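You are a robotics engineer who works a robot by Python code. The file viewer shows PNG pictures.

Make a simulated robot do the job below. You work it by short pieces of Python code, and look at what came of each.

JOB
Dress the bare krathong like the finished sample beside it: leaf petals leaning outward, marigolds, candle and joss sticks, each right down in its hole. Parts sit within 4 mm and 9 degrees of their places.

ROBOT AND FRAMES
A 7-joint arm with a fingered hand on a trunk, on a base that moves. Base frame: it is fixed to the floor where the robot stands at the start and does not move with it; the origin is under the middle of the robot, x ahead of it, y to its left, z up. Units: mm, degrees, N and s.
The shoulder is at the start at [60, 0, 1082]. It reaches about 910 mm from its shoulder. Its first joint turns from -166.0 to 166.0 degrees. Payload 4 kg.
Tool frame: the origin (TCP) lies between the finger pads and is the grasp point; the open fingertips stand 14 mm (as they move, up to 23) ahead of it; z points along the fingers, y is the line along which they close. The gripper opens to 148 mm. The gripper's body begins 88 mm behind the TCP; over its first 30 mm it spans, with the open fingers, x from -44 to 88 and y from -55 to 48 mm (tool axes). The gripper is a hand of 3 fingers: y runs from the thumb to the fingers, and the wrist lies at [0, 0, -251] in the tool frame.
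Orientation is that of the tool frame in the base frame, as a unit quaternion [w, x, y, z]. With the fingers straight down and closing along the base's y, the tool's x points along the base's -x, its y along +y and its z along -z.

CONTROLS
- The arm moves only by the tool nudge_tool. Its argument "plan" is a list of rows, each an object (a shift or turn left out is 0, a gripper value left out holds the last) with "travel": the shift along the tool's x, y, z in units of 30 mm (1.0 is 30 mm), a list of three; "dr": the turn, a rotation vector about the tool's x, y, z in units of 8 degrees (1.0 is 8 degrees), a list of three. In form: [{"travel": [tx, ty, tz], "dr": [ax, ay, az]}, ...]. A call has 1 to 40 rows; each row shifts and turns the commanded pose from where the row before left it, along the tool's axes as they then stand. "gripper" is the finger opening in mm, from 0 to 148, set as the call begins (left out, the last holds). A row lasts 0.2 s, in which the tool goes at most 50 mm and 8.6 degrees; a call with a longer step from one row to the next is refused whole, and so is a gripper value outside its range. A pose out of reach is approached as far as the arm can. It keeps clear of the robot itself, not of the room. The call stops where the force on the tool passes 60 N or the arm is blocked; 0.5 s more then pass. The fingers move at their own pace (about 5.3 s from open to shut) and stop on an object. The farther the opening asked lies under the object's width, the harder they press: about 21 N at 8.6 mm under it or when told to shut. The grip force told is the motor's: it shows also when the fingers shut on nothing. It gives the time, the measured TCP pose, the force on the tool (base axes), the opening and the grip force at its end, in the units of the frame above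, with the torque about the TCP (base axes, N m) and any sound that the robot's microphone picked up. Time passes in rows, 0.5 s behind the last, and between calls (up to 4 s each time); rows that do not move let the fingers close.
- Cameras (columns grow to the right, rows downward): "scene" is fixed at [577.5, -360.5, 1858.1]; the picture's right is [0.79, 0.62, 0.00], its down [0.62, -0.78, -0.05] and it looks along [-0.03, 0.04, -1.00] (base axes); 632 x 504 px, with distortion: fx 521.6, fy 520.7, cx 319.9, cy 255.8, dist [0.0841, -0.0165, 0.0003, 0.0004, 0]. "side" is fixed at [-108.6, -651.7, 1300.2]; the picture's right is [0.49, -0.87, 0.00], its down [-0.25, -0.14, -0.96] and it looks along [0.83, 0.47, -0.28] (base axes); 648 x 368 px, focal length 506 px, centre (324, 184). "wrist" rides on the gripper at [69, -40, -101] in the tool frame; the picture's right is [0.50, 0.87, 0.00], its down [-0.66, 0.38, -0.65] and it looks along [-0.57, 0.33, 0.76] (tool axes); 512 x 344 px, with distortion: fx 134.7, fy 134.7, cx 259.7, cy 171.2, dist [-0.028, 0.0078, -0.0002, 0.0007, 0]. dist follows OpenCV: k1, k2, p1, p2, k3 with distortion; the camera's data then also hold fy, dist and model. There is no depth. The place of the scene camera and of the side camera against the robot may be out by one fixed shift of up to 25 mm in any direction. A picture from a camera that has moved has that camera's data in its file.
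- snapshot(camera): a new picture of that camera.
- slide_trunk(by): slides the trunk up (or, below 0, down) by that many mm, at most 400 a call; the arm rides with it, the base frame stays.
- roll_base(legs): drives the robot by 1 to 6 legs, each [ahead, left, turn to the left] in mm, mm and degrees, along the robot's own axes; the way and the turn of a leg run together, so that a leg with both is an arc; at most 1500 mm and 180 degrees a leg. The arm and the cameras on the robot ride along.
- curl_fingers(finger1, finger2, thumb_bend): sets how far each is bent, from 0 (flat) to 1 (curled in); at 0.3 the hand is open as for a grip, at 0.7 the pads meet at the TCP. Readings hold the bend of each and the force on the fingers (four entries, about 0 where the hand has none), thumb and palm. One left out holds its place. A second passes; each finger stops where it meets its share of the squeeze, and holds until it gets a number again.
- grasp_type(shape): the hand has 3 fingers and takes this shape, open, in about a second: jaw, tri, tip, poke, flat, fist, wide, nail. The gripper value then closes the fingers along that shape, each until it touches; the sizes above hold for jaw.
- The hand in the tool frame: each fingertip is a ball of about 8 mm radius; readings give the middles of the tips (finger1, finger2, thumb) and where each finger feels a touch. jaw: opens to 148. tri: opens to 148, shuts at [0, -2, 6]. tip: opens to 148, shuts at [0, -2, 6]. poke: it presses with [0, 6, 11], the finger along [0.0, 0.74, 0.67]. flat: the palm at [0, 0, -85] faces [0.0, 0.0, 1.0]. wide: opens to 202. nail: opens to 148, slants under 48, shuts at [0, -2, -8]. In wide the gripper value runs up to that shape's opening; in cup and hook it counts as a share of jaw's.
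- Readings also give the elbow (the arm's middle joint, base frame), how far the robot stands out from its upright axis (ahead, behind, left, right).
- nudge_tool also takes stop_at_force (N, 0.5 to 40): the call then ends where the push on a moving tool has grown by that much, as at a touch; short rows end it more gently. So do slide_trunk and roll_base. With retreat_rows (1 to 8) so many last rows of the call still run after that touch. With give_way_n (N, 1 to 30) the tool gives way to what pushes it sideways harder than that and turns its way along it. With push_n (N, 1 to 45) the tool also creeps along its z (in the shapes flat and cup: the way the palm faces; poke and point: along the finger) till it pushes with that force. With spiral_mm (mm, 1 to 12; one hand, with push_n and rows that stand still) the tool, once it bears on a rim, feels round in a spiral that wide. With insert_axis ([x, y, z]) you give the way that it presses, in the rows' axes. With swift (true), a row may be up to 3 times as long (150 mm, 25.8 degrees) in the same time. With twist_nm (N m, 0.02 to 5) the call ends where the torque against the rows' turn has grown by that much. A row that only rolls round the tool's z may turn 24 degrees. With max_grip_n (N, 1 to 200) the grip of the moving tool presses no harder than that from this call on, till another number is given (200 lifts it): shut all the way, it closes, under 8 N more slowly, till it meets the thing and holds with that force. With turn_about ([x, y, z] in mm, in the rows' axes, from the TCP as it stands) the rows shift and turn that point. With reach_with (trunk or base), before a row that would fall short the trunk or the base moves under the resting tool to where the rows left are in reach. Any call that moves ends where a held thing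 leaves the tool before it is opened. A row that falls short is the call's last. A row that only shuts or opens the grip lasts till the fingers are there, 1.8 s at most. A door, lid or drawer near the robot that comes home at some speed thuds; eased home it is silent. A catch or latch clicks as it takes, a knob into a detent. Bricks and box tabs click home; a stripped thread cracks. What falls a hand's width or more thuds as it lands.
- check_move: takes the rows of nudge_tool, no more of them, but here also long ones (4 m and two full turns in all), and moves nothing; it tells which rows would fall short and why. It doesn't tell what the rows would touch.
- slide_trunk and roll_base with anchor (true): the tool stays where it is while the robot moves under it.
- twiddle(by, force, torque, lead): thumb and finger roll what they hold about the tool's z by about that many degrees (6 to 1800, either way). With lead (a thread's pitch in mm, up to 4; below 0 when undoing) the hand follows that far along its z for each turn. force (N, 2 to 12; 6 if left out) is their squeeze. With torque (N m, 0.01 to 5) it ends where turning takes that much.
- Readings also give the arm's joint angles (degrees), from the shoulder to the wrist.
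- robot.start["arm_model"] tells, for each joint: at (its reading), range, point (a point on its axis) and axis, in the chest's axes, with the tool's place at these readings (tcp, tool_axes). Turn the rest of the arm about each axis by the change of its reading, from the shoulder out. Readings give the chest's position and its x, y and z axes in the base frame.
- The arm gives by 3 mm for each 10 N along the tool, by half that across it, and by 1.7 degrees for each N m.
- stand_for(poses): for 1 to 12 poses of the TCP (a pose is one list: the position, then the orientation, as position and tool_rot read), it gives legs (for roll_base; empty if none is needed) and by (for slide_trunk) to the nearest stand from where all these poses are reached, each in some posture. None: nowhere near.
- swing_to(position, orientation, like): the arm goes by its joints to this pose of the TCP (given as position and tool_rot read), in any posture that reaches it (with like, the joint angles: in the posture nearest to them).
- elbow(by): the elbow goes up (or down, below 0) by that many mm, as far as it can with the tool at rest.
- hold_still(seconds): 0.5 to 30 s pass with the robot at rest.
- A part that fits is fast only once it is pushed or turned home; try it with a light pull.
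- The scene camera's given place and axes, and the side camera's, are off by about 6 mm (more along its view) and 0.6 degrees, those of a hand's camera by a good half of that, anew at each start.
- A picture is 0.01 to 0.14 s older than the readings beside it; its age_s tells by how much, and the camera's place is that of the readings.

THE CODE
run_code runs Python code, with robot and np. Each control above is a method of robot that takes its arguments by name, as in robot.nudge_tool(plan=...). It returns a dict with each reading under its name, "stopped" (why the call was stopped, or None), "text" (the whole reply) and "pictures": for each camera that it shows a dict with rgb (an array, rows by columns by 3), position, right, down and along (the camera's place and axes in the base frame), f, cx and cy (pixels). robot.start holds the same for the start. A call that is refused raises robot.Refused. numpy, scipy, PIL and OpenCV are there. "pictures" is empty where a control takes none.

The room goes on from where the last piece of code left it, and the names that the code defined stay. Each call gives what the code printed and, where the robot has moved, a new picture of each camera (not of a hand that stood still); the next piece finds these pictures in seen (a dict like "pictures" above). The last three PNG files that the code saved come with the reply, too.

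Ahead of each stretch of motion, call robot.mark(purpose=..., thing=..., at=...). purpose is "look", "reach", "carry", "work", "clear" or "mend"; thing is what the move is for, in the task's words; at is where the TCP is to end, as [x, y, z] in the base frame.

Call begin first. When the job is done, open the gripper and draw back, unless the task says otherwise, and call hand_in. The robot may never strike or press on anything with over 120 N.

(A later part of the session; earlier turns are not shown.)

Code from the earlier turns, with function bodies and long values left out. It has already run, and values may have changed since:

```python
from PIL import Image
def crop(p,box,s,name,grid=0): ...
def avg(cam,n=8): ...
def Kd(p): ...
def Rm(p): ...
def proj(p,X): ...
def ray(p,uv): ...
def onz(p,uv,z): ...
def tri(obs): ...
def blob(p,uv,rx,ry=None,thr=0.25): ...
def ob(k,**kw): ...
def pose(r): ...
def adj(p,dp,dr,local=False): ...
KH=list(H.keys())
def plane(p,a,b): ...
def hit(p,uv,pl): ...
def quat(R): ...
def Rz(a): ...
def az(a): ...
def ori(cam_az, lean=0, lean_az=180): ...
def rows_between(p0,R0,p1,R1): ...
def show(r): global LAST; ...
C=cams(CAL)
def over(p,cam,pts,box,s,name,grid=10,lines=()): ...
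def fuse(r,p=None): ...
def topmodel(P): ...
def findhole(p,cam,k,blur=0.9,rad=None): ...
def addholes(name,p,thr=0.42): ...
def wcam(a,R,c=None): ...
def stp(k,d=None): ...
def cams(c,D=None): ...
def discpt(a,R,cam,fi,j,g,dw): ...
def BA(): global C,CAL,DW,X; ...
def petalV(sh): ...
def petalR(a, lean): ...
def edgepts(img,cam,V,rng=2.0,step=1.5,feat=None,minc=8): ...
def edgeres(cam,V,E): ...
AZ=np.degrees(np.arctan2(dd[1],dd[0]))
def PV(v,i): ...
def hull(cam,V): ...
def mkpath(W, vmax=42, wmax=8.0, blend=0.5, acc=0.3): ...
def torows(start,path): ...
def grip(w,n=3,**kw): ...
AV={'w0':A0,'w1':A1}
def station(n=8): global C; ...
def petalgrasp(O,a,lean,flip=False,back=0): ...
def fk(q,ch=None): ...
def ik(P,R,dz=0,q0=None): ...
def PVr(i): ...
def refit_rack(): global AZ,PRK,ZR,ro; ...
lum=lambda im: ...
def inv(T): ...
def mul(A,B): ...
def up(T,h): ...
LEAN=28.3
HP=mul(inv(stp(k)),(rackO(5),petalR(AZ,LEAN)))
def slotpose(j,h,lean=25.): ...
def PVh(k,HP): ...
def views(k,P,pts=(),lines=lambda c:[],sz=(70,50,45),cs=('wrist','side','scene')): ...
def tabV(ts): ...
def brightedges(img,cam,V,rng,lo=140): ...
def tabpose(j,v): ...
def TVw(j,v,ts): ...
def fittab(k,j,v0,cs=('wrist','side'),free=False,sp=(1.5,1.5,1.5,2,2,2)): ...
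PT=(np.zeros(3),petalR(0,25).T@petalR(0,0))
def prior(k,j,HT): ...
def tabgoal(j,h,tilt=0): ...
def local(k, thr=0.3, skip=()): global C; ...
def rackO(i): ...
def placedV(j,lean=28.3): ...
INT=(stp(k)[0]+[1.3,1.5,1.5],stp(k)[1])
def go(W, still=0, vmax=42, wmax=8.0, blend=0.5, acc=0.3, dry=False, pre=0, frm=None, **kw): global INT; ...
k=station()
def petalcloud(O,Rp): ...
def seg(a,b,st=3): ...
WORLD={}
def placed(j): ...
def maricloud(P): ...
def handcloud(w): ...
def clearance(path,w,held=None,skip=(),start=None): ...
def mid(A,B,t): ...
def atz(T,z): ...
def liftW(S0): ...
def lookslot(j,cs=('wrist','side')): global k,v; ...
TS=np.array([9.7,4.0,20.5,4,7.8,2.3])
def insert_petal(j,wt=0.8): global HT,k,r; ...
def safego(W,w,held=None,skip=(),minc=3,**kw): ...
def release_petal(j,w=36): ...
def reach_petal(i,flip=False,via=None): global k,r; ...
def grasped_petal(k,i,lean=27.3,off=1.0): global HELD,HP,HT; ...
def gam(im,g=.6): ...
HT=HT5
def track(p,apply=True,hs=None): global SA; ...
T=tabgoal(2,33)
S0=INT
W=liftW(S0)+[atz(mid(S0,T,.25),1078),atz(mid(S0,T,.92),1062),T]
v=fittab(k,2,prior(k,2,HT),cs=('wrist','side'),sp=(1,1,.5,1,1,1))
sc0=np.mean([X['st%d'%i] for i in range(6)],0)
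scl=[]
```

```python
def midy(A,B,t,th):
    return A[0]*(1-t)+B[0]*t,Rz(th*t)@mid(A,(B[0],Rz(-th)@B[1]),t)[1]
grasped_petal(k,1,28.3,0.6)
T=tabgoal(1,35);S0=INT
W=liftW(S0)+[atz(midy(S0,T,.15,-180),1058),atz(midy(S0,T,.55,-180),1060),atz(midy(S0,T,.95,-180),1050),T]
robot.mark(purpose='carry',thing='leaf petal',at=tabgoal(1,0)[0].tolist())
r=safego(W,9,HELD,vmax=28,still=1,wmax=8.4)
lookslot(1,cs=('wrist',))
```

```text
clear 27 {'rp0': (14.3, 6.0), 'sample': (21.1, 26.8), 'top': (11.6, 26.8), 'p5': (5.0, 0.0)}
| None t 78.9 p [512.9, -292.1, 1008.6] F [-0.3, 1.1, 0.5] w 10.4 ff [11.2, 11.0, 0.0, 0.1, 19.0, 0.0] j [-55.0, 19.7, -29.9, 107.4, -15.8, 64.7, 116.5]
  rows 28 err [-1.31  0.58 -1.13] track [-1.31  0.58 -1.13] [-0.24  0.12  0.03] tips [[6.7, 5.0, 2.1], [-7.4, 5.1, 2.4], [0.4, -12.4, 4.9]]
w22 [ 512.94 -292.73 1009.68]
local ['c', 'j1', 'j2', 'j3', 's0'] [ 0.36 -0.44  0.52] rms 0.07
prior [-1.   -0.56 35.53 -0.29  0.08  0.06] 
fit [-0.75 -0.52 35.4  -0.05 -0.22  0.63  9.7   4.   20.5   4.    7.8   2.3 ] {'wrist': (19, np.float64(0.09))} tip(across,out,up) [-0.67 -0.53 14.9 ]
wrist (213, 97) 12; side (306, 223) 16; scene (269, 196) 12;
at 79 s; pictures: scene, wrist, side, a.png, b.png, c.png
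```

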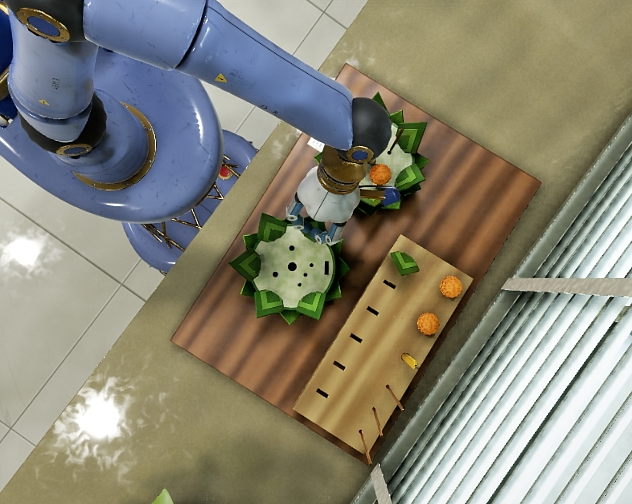

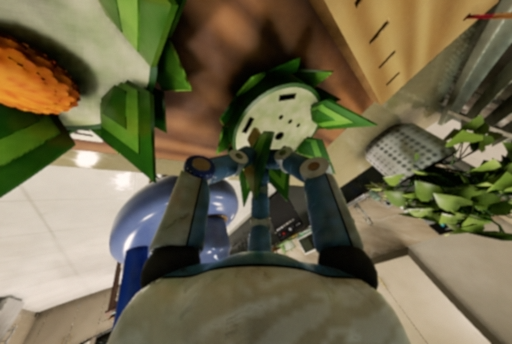

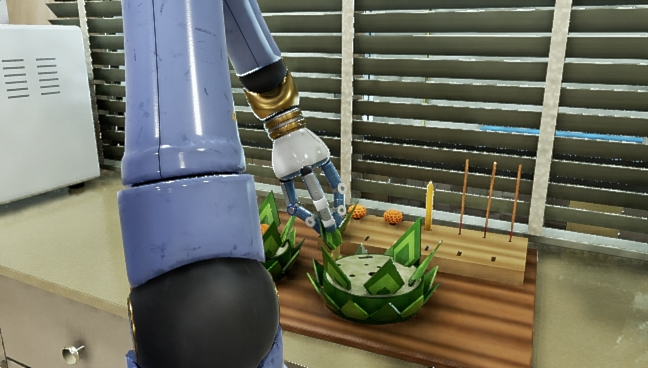

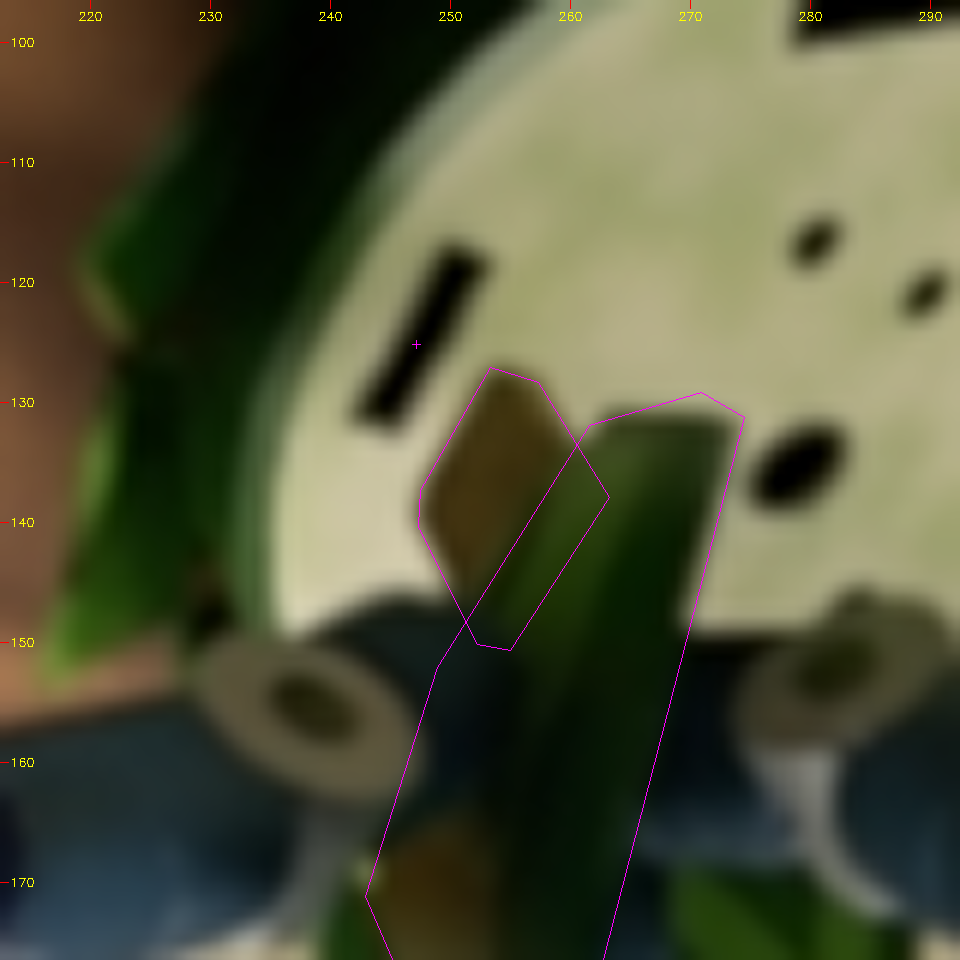

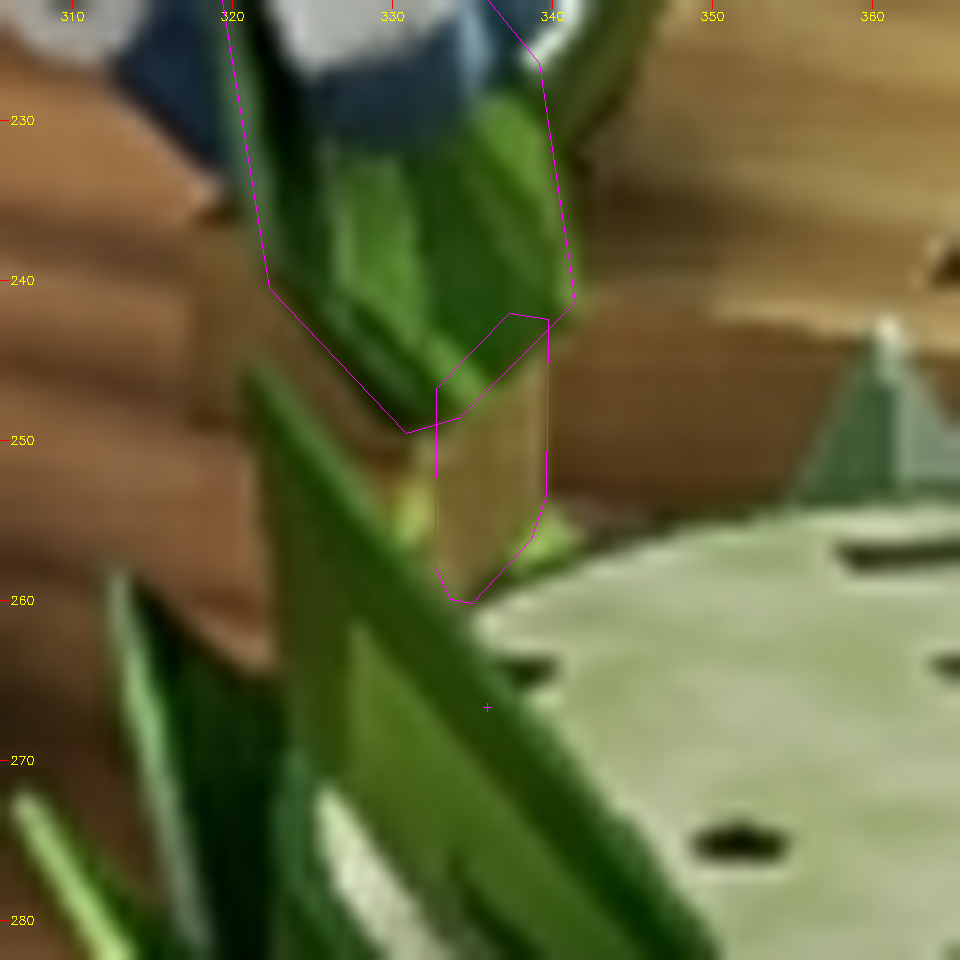

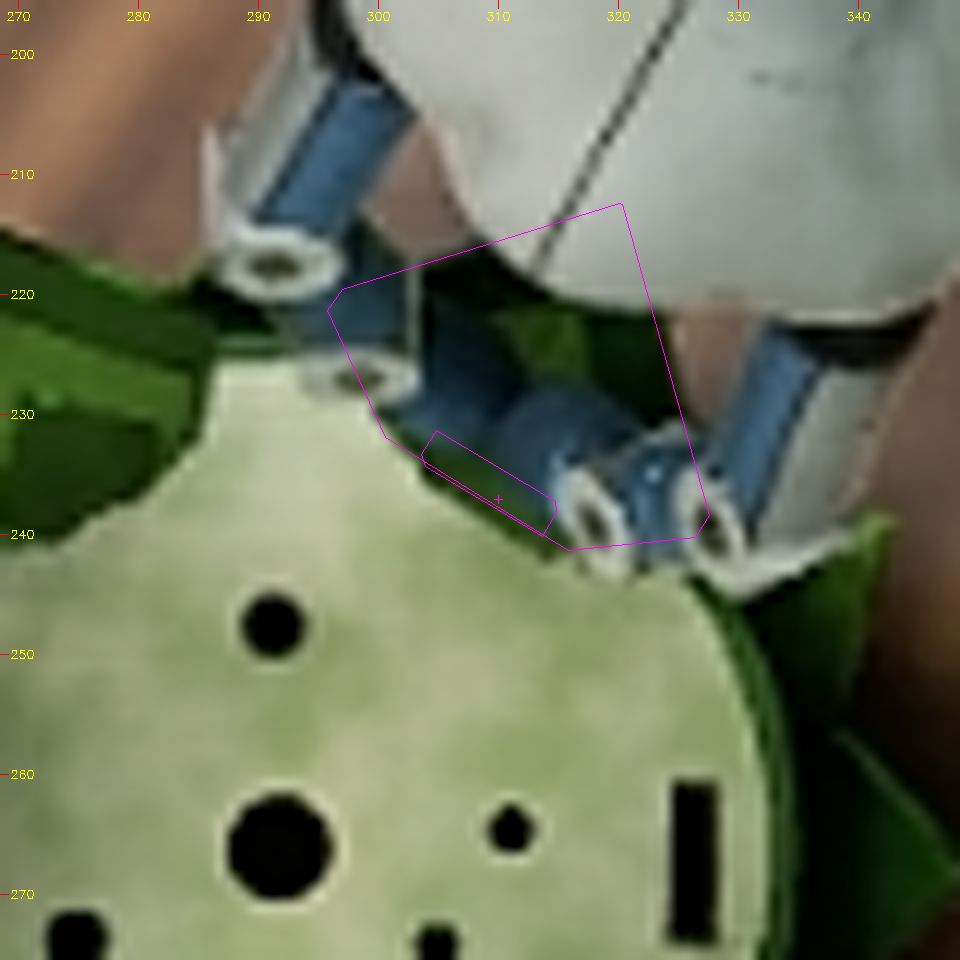

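```python
c_=clearance([tabgoal(1,-1)],36,None);assert c_>2
p=insert_petal(1,1.0)
views(k,X['s1'],[X[h] for h in KH],sz=(60,45),cs=('wrist','side'))
```

```text
clear 1 {'sample': (2.8, 0.8), 'top': (21.0, 0.8), 'p2': (15.3, 0.8)}
| stopped in row 10: the force on the tool changed by as much as was asked; the commanded pose now lies on the row's line, as far along as the tool got t 81.5 p [514.9, -291.7, 973.4] F [-0.7, -1.3, 1.7] w 10.7 ff [11.1, 11.9, 0.1, 0.1, 18.8, 0.0] j [-54.1, 23.6, -29.2, 109.4, -14.7, 59.5, 117.8]
  rows 10 err [0.63 0.87 1.59] track [-0.1   0.11  0.  ] [-0.46 -0.08  0.4 ] tips [[6.7, 5.0, 2.1], [-5.7, 4.7, 3.3], [0.4, -12.4, 4.9]]
w23 [ 515.03 -293.36  973.73]
local ['j1', 'j2', 'j3', 's0'] [-0.46  0.27 -0.07] rms 0.16
seat [ 0.38 -0.66 -1.09 -0.19 -0.13  0.27]
wrist (197, 84) 8; side (291, 222) 11;
at 82 s; pictures: scene, wrist, side, a.png, b.png
```

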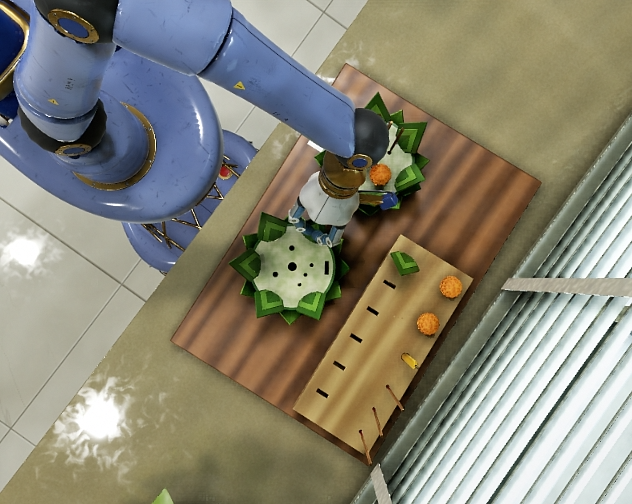

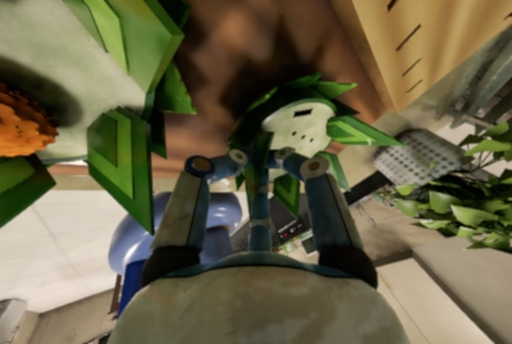

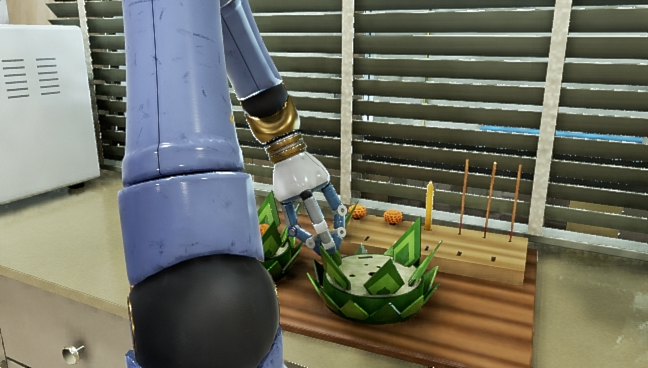

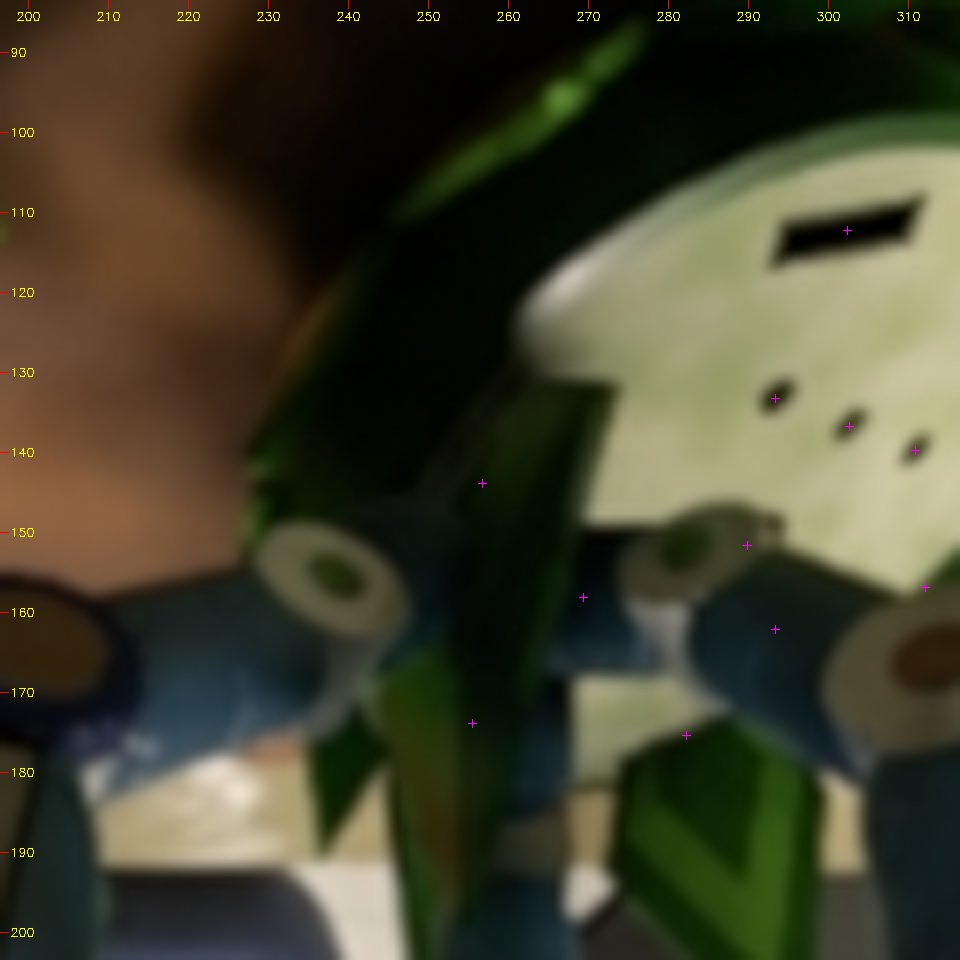

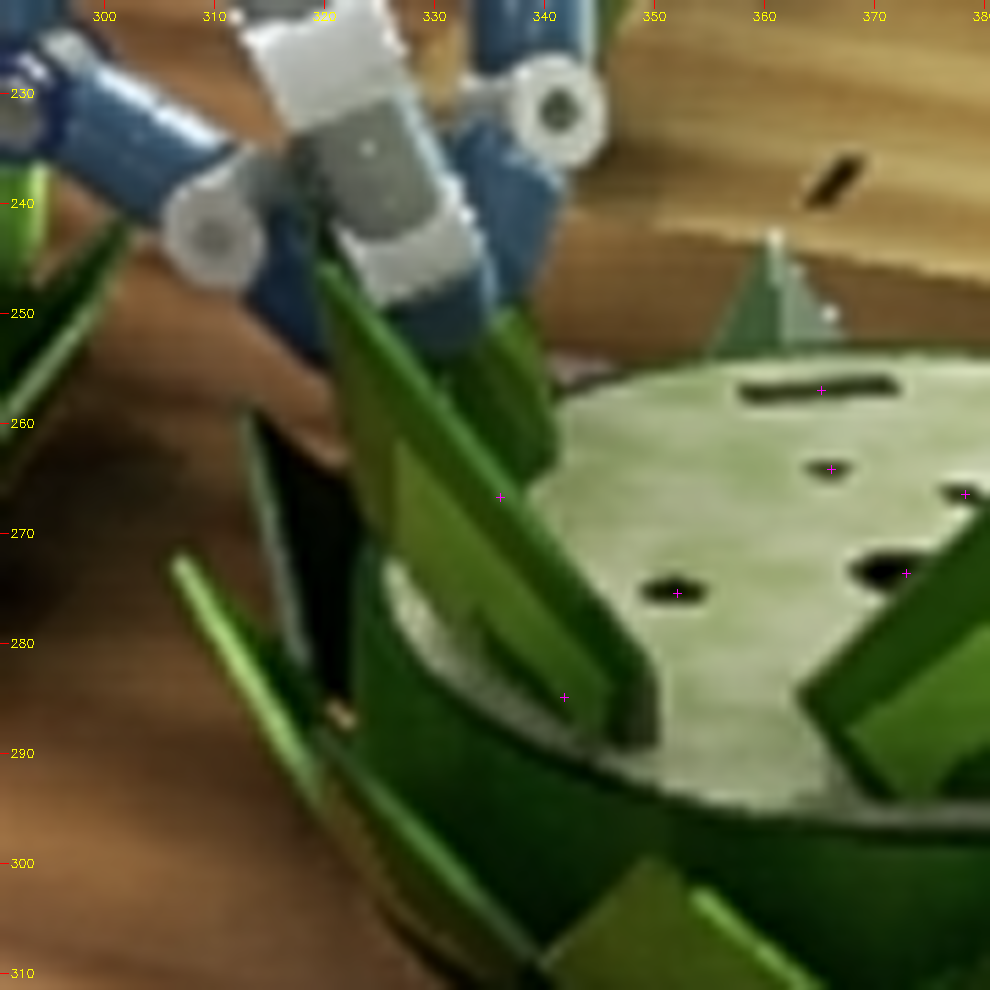

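```python
release_petal(1,w=30)
G=petalgrasp(rackO(0)-az(AZ)*0.6,AZ,LEAN,True);A=petalgrasp(rackO(0)+az(AZ)*1.5,AZ,LEAN,True,back=85)
robot.mark(purpose='reach',thing='leaf petal',at=G[0].tolist())
W=[atz(mid(INT,A,.15),1058),A,petalgrasp(rackO(0)+az(AZ)*.7,AZ,LEAN,True,back=8)]
r=safego(W,36,minc=2,vmax=28,blend=.4,gripper=36)
k=station(4)
r=go([G],frm=stp(k),vmax=14,acc=.5,still=7,gripper=0,max_grip_n=15)
k=station(6);print('grasp err',stp(k)[0]-G[0]);grasped_petal(k,0,28.3,.6);track(AV[k]['scene'])
views(k,rackO(0)+[0,-15,35],[],lambda c:[hull(c,PVr(0))]+[hull(c,placedV(j)) for j in range(6) if 'p%d'%j in WORLD and c['f']>200],sz=(60,90,110))
```

```text
clear 5 {'sample': (3.2, 0.8), 'top': (21.9, 0.0), 'p2': (18.7, 0.0)}
| None t 84.6 p [510.3, -261.9, 1034.6] F [1.1, 0.2, -1.4] w 30.1 ff [0.0, 0.0, 0.1, 0.0, 0.0, 0.1] j [-57.0, 20.0, -28.5, 102.0, -14.8, 71.0, 118.4]
  rows 8 err [-1.18  0.14  2.39] track [-1.18  0.14  2.39] [-0.16 -0.19  0.26] tips [[20.4, 12.4, 6.1], [-20.8, 11.0, 5.8], [0.4, -23.2, 6.3]]
clear 13 {'rp0': (6.3, 12.8), 'sample': (18.8, 0.0), 'p1': (17.2, 0.0)}
| None t 87.7 p [672.1, -253.3, 966.8] F [-0.7, -0.6, -0.2] w 36.1 ff [0.1, 0.0, 0.0, 0.0, 0.0, 0.0] j [-12.0, 42.3, -14.9, 77.2, 40.9, 70.5, 66.7]
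  rows 13 err [-1.16  0.3   1.98] track [-1.16  0.3   1.98] [-0.01  0.01  0.05] tips [[22.1, 13.0, 5.9], [-23.1, 12.9, 6.8], [0.6, -26.1, 6.4]]
w24 [ 672.76 -253.66  966.61]
| None t 89.9 p [674.3, -246.3, 956.9] F [0.6, 0.9, -0.1] w 7.6 ff [13.7, 13.5, 0.1, 0.0, 13.6, 0.0] j [-12.3, 43.2, -14.6, 77.3, 41.3, 69.4, 66.6]
  rows 9 err [ 1.61  2.24 -0.88] track [1.28 2.14 0.61] [-0.02  0.02  0.02] tips [[4.7, 3.7, 4.9], [-5.7, 4.2, 5.0], [-0.5, -13.4, 5.4]]
w25 [ 674.19 -247.72  956.82]
grasp err [ 1.5   0.82 -0.96]
track: too few []
wrist (191, 105) 8; side (256, 127) 5; scene (294, 154) 4;
at 90 s; pictures: scene, wrist, side, a.png, b.png, c.png
```

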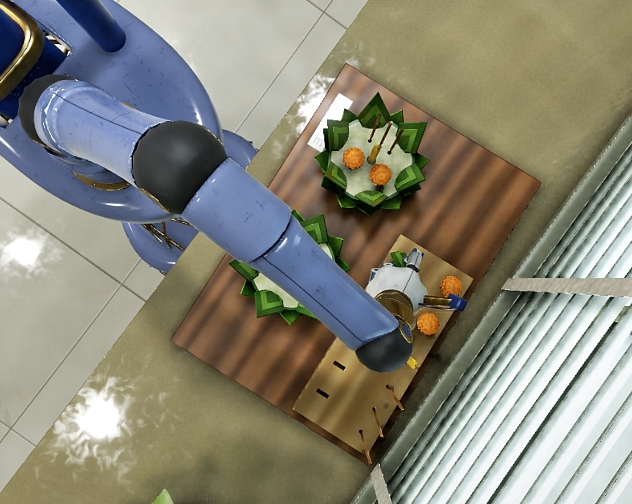

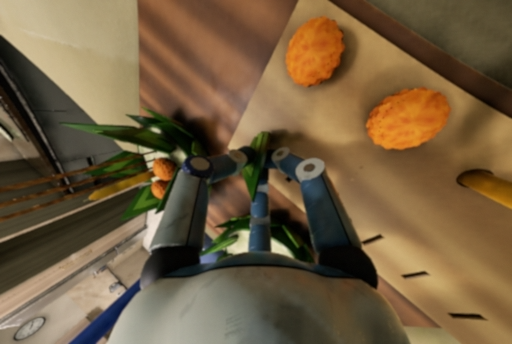

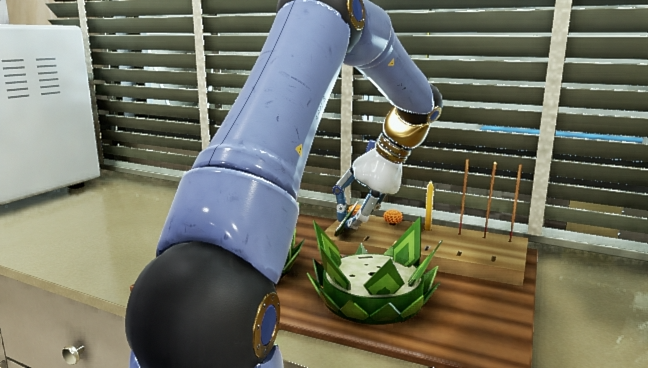

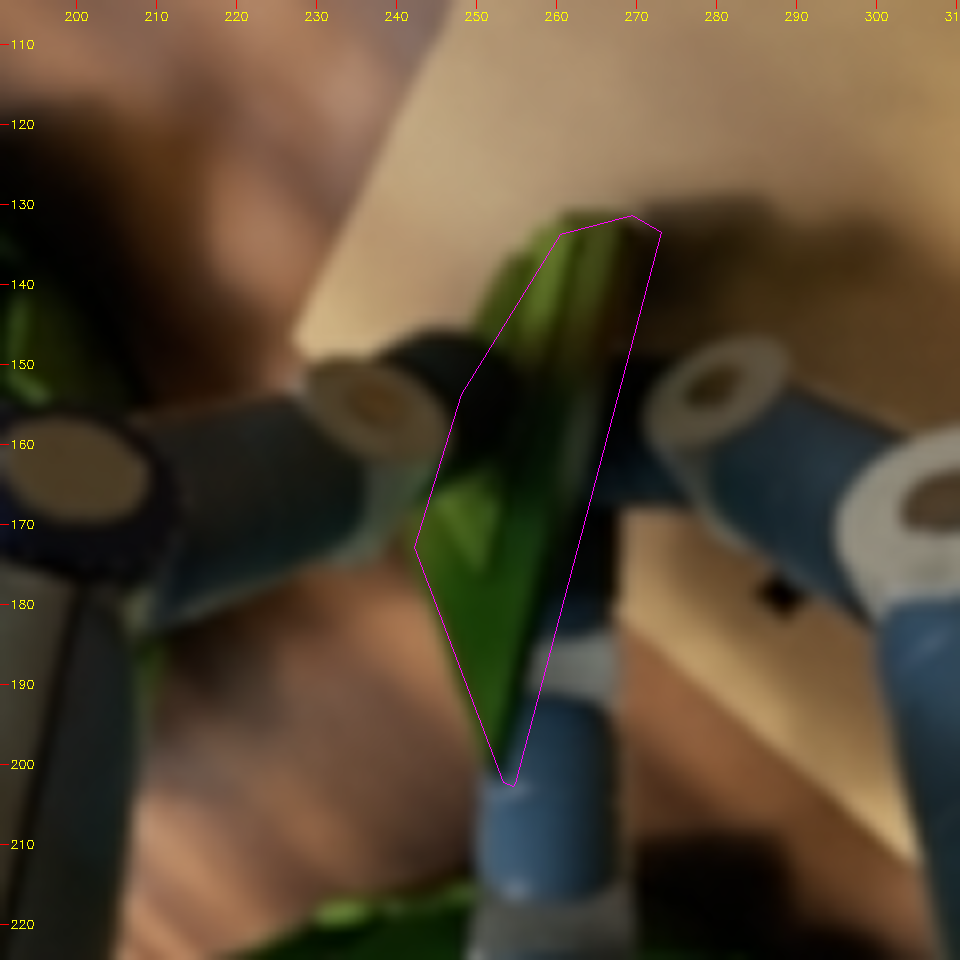

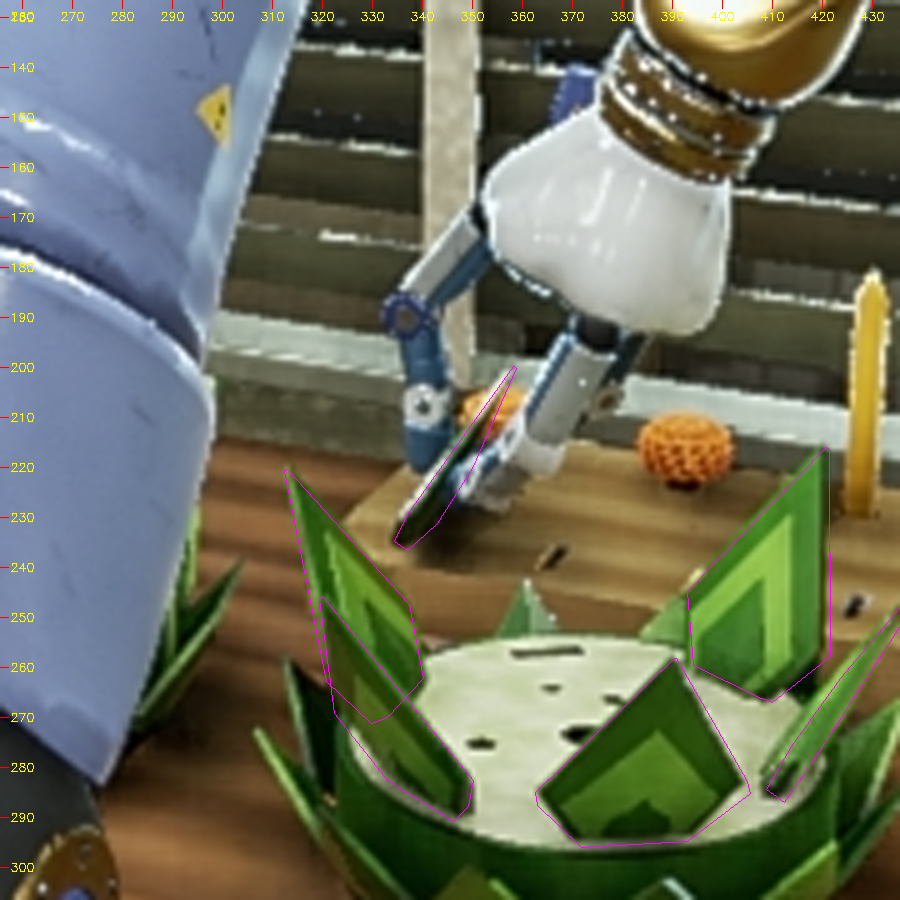

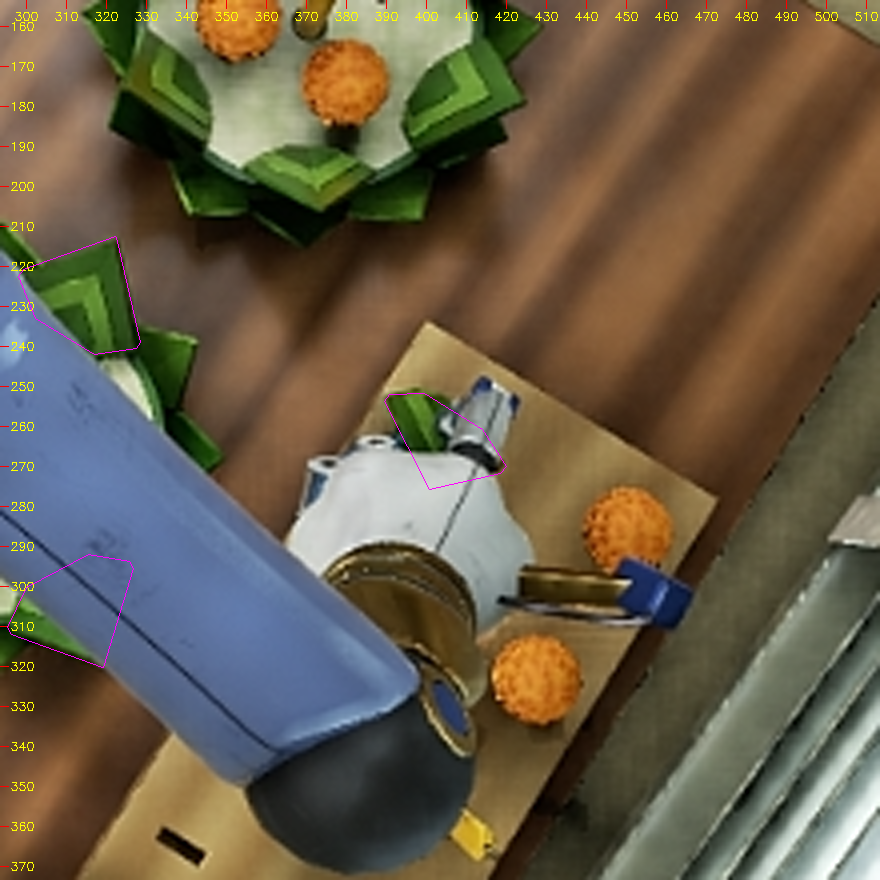

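```python
T=tabgoal(0,35);S0=INT
W=[up(S0,az(AZ)*1.5+[0,0,45]),atz(midy(S0,T,.25,120),1050),atz(midy(S0,T,.95,120),1046),T]
robot.mark(purpose='carry',thing='leaf petal',at=tabgoal(0,0)[0].tolist())
r=safego(W,9,HELD,vmax=28,still=1,wmax=8.4)
lookslot(0,cs=('wrist',))
```

```text
clear 20 {'top': (11.5, 19.8)}
| None t 94.4 p [586.9, -316.9, 1006.0] F [0.6, 0.2, 0.3] w 7.7 ff [0.0, 0.0, 0.0, 0.1, 13.7, 0.0] j [-17.4, 39.3, -4.1, 72.6, -6.7, 91.2, -21.9]
  rows 21 err [ 1.22  0.35 -0.72] track [ 1.22  0.35 -0.72] [0.34 0.   0.28] tips [[5.0, 4.6, 3.9], [-5.6, 3.9, 4.0], [-0.5, -13.4, 5.4]]
w26 [ 587.46 -317.07 1005.46]
local ['c', 'm1', 'm2', 'j1', 'j2', 'j3'] [-0.35  0.35 -0.18] rms 0.09
prior [ 0.35  1.58 33.49  0.19  0.3   0.29] 
fit [ 0.35  1.58 33.49  0.19  0.3   0.29  9.7   4.   20.5   4.    7.8   2.3 ] {'wrist': (0, 0)} tip(across,out,up) [ 0.24  1.65 12.99]
wrist (220, 102) 12; side (336, 214) 16; scene (287, 227) 12;
at 94 s; pictures: scene, wrist, side, a.png, b.png, c.png
```

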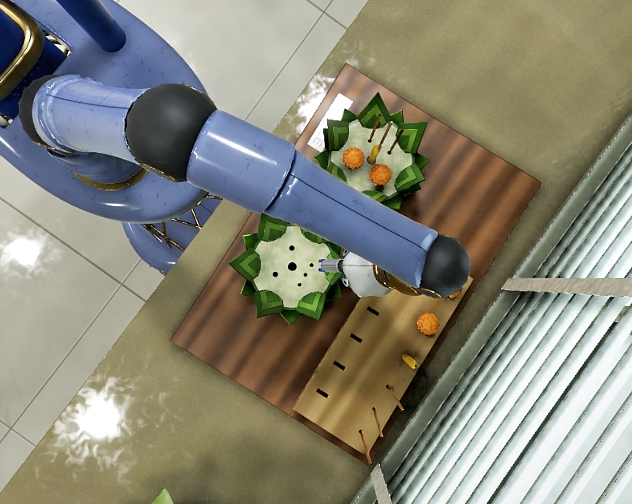

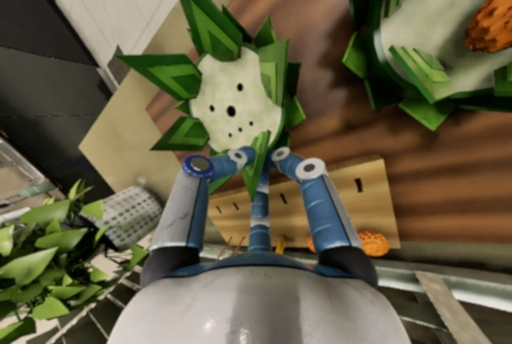

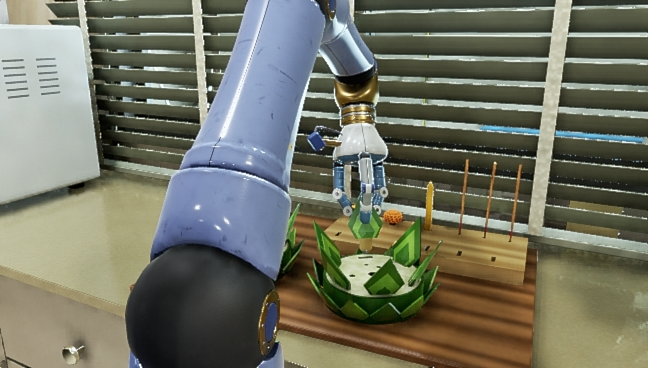

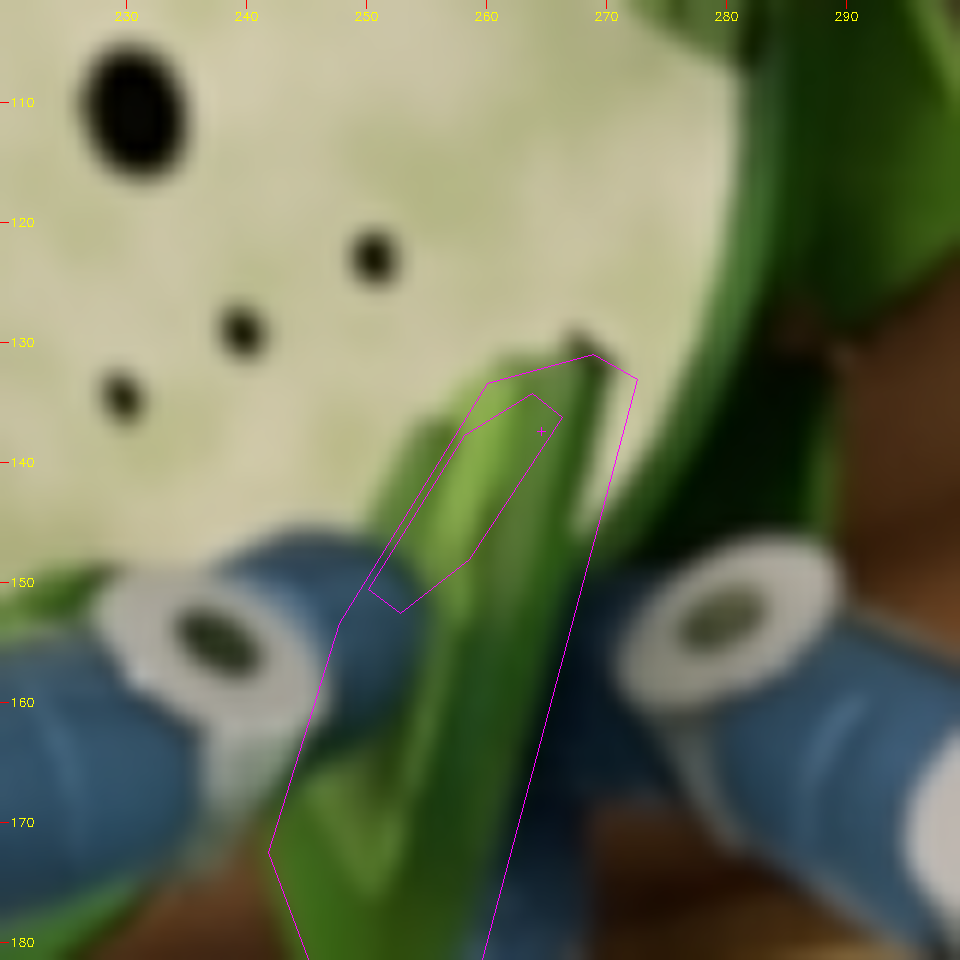

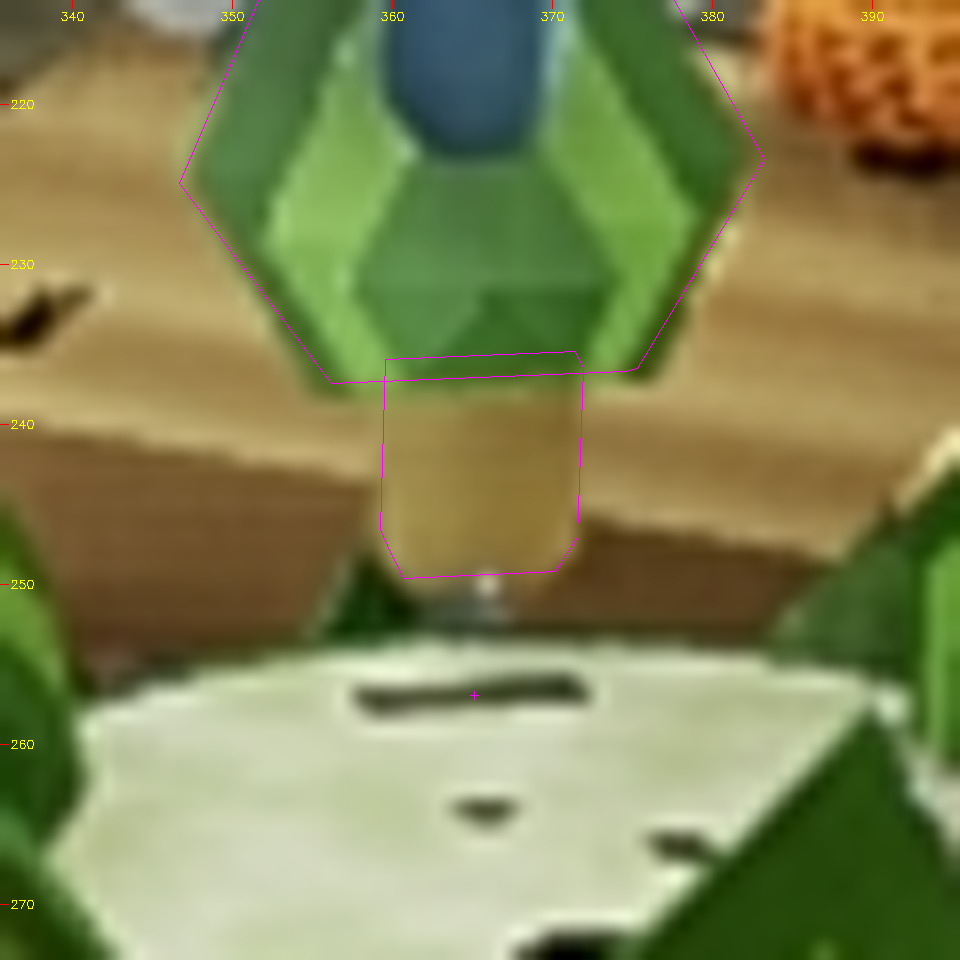

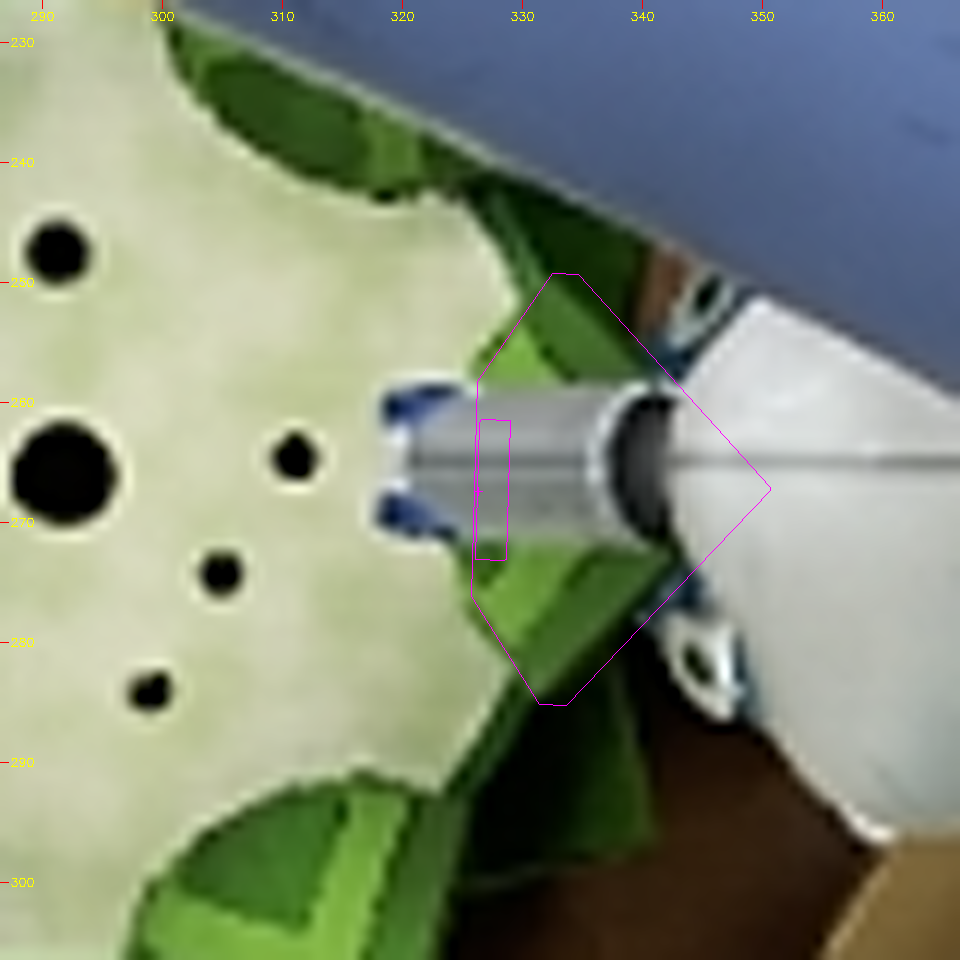

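```python
Image.fromarray(np.hstack([crop(gam(AV[q]['wrist']['rgb']),(238,122,278,208),9,'a.png',5) for q in ('w10','w18','w22',k)])).save('a.png')
known={'w5':(4,[-2.1,-1.54,34,-.87,0,0]),'w10':(3,[-1.1,.11,32.4,-.72,-.92,-.63]),'w14':(5,[-2.37,-1.56,33.57,-2.06,.38,1.57]),'w18':(2,[-.8,1.42,30.53,-.12,-.14,-.57]),'w22':(1,[-.75,-.52,35.4,-.05,-.22,.63])}
def edge_x(q,y,x0,x1,sg=1):
    L=lum(AV[q]['wrist']['rgb'])[y-1:y+2,x0:x1].mean(0);g=np.clip(sg*np.diff(L),0,None);g=np.clip(g-.3*g.max(),0,None);return (g*(np.arange(len(g))+x0+.5)).sum()/g.sum()
for q in list(known)+[k]:
    hp=mul(mul(inv(stp(q)),tabpose(known[q][0],np.array(known[q][1]))),inv(PT)) if q in known else HP
    U=proj(C[q],mul(stp(q),hp)[0]+np.array([[s_*29,0,20.5] for s_ in (1,-1)]+[[0,0,80]])@mul(stp(q),hp)[1].T);U=U[[np.argmin(U[:2,1]),2]]
    print(q,hp[0],[round(edge_x(q,y,a,b)-np.interp(y,U[:,1],U[:,0]),2) for y,a,b in ((140,265,274),(189,253,261))])
over(AV['w24']['wrist'],C['w24'],[],(215,105,305,205),10,'b.png',lines=[hull(C['w24'],PVr(0)-az(AZ)*.6)]);print(LAST['text'])
```

```text
w5 [-1.51 -3.39 37.68] [np.float64(1.54), np.float64(0.55)]
w10 [-0.11 -3.69 39.84] [np.float64(2.02), np.float64(2.94)]
w14 [-1.81 -3.37 37.77] [np.float64(1.81), np.float64(1.9)]
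w18 [-0.09 -4.35 38.59] [np.float64(1.74), np.float64(2.42)]
w22 [ 0.85 -3.24 37.91] [np.float64(2.0), np.float64(1.44)]
w26 [-1.56 -3.38 36.85] [np.float64(0.33), np.float64(-0.24)]
t: 94.4
position: [586.9, -316.9, 1006.0]
tool_rot: [-0.098, 0.437, 0.873, -0.191]
contact_force: [0.6, 0.2, 0.3]
torque: [0.0, 0.0, 0.01]
grip_width: 7.7
finger_force: 15.2
shape: jaw
bend: [0.71, 0.71, 0.67]
finger forces: [0.0, 0.0, 0.0, 0.1, 13.7, 0.0]
fingertips: [[5.0, 4.6, 3.9], [-5.6, 3.9, 4.0], [-0.5, -13.4, 5.4]]
touch: [-, -, [-0.2, -7.8, 6.4]]
joint angles: [-17.4, 39.3, -4.1, 72.6, -6.7, 91.2, -21.9]
elbow: [364.1, -327.8, 1322.2]
joints allow a turn about the tool's z of: [240.0, -170.0]
trunk travel left (down, up): [-518.0, 72.0]
robot x, y, heading: [77.5, -402.1, 0.2]
stands out: [653.0, 321.0, 331.0, 321.0]
chest position: [76.0, -396.8, 1082.1]
chest axes: [[1.0, -0.0014, 0.0001], [0.0014, 1.0, 0.0], [-0.0001, 0.0, 1.0]]
at 94 s; pictures: a.png, b.png
```

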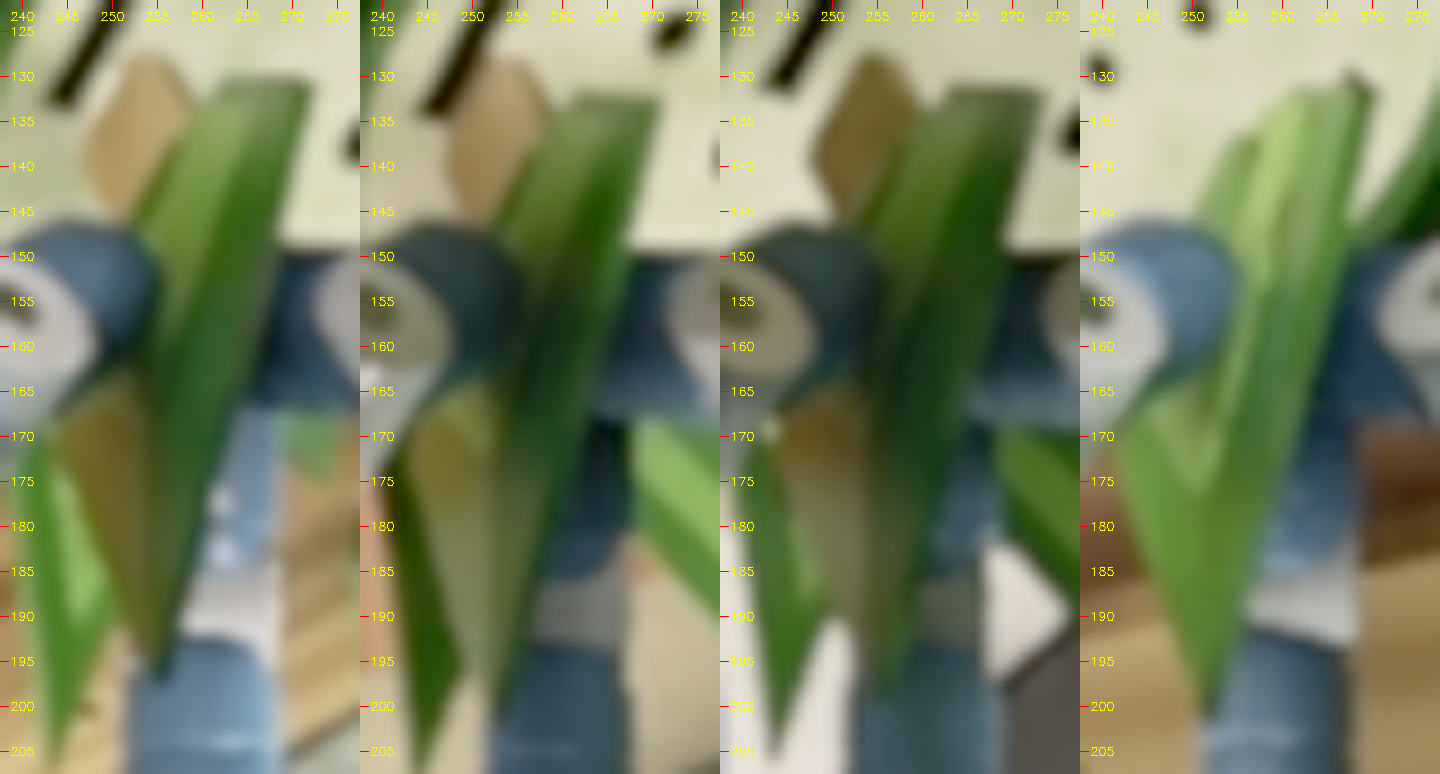

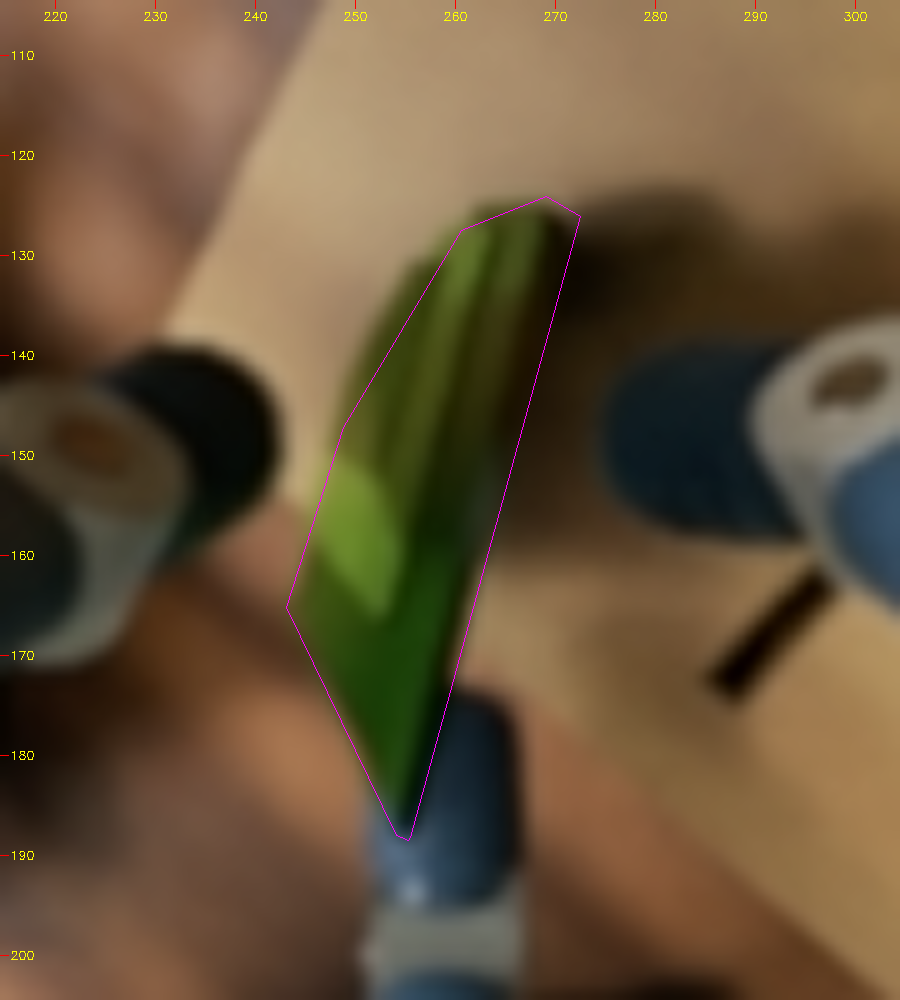

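```python
v=np.r_[0.3,0.3,33,0.2,0.3,0.3,TS]
p=insert_petal(0,1.0)
views(k,X['s0'],[X[h] for h in KH],sz=(60,45),cs=('wrist','side'))
```

```text
| None t 96.6 p [585.9, -317.7, 970.9] F [1.0, 0.7, 2.3] w 7.7 ff [0.0, 0.0, 0.1, 0.0, 13.9, 0.0] j [-17.7, 41.4, -4.2, 75.4, -6.8, 86.7, -20.4]
  rows 10 err [-0.85 -1.17  1.7 ] track [ 0.38 -0.51  0.36] [-0.02  0.09 -0.03] tips [[5.0, 4.6, 3.9], [-5.6, 3.9, 4.0], [-0.5, -13.4, 5.4]]
w27 [ 586.17 -318.41  971.17]
local ['c', 'm1', 'm2', 'j1', 'j2', 'j3'] [-0.46  0.2   0.09] rms 0.1
seat [ 0.77 -2.01 -0.83 -0.29 -0.25 -0.33]
wrist (197, 85) 8; side (320, 212) 11;
at 97 s; pictures: scene, wrist, side, a.png, b.png
```

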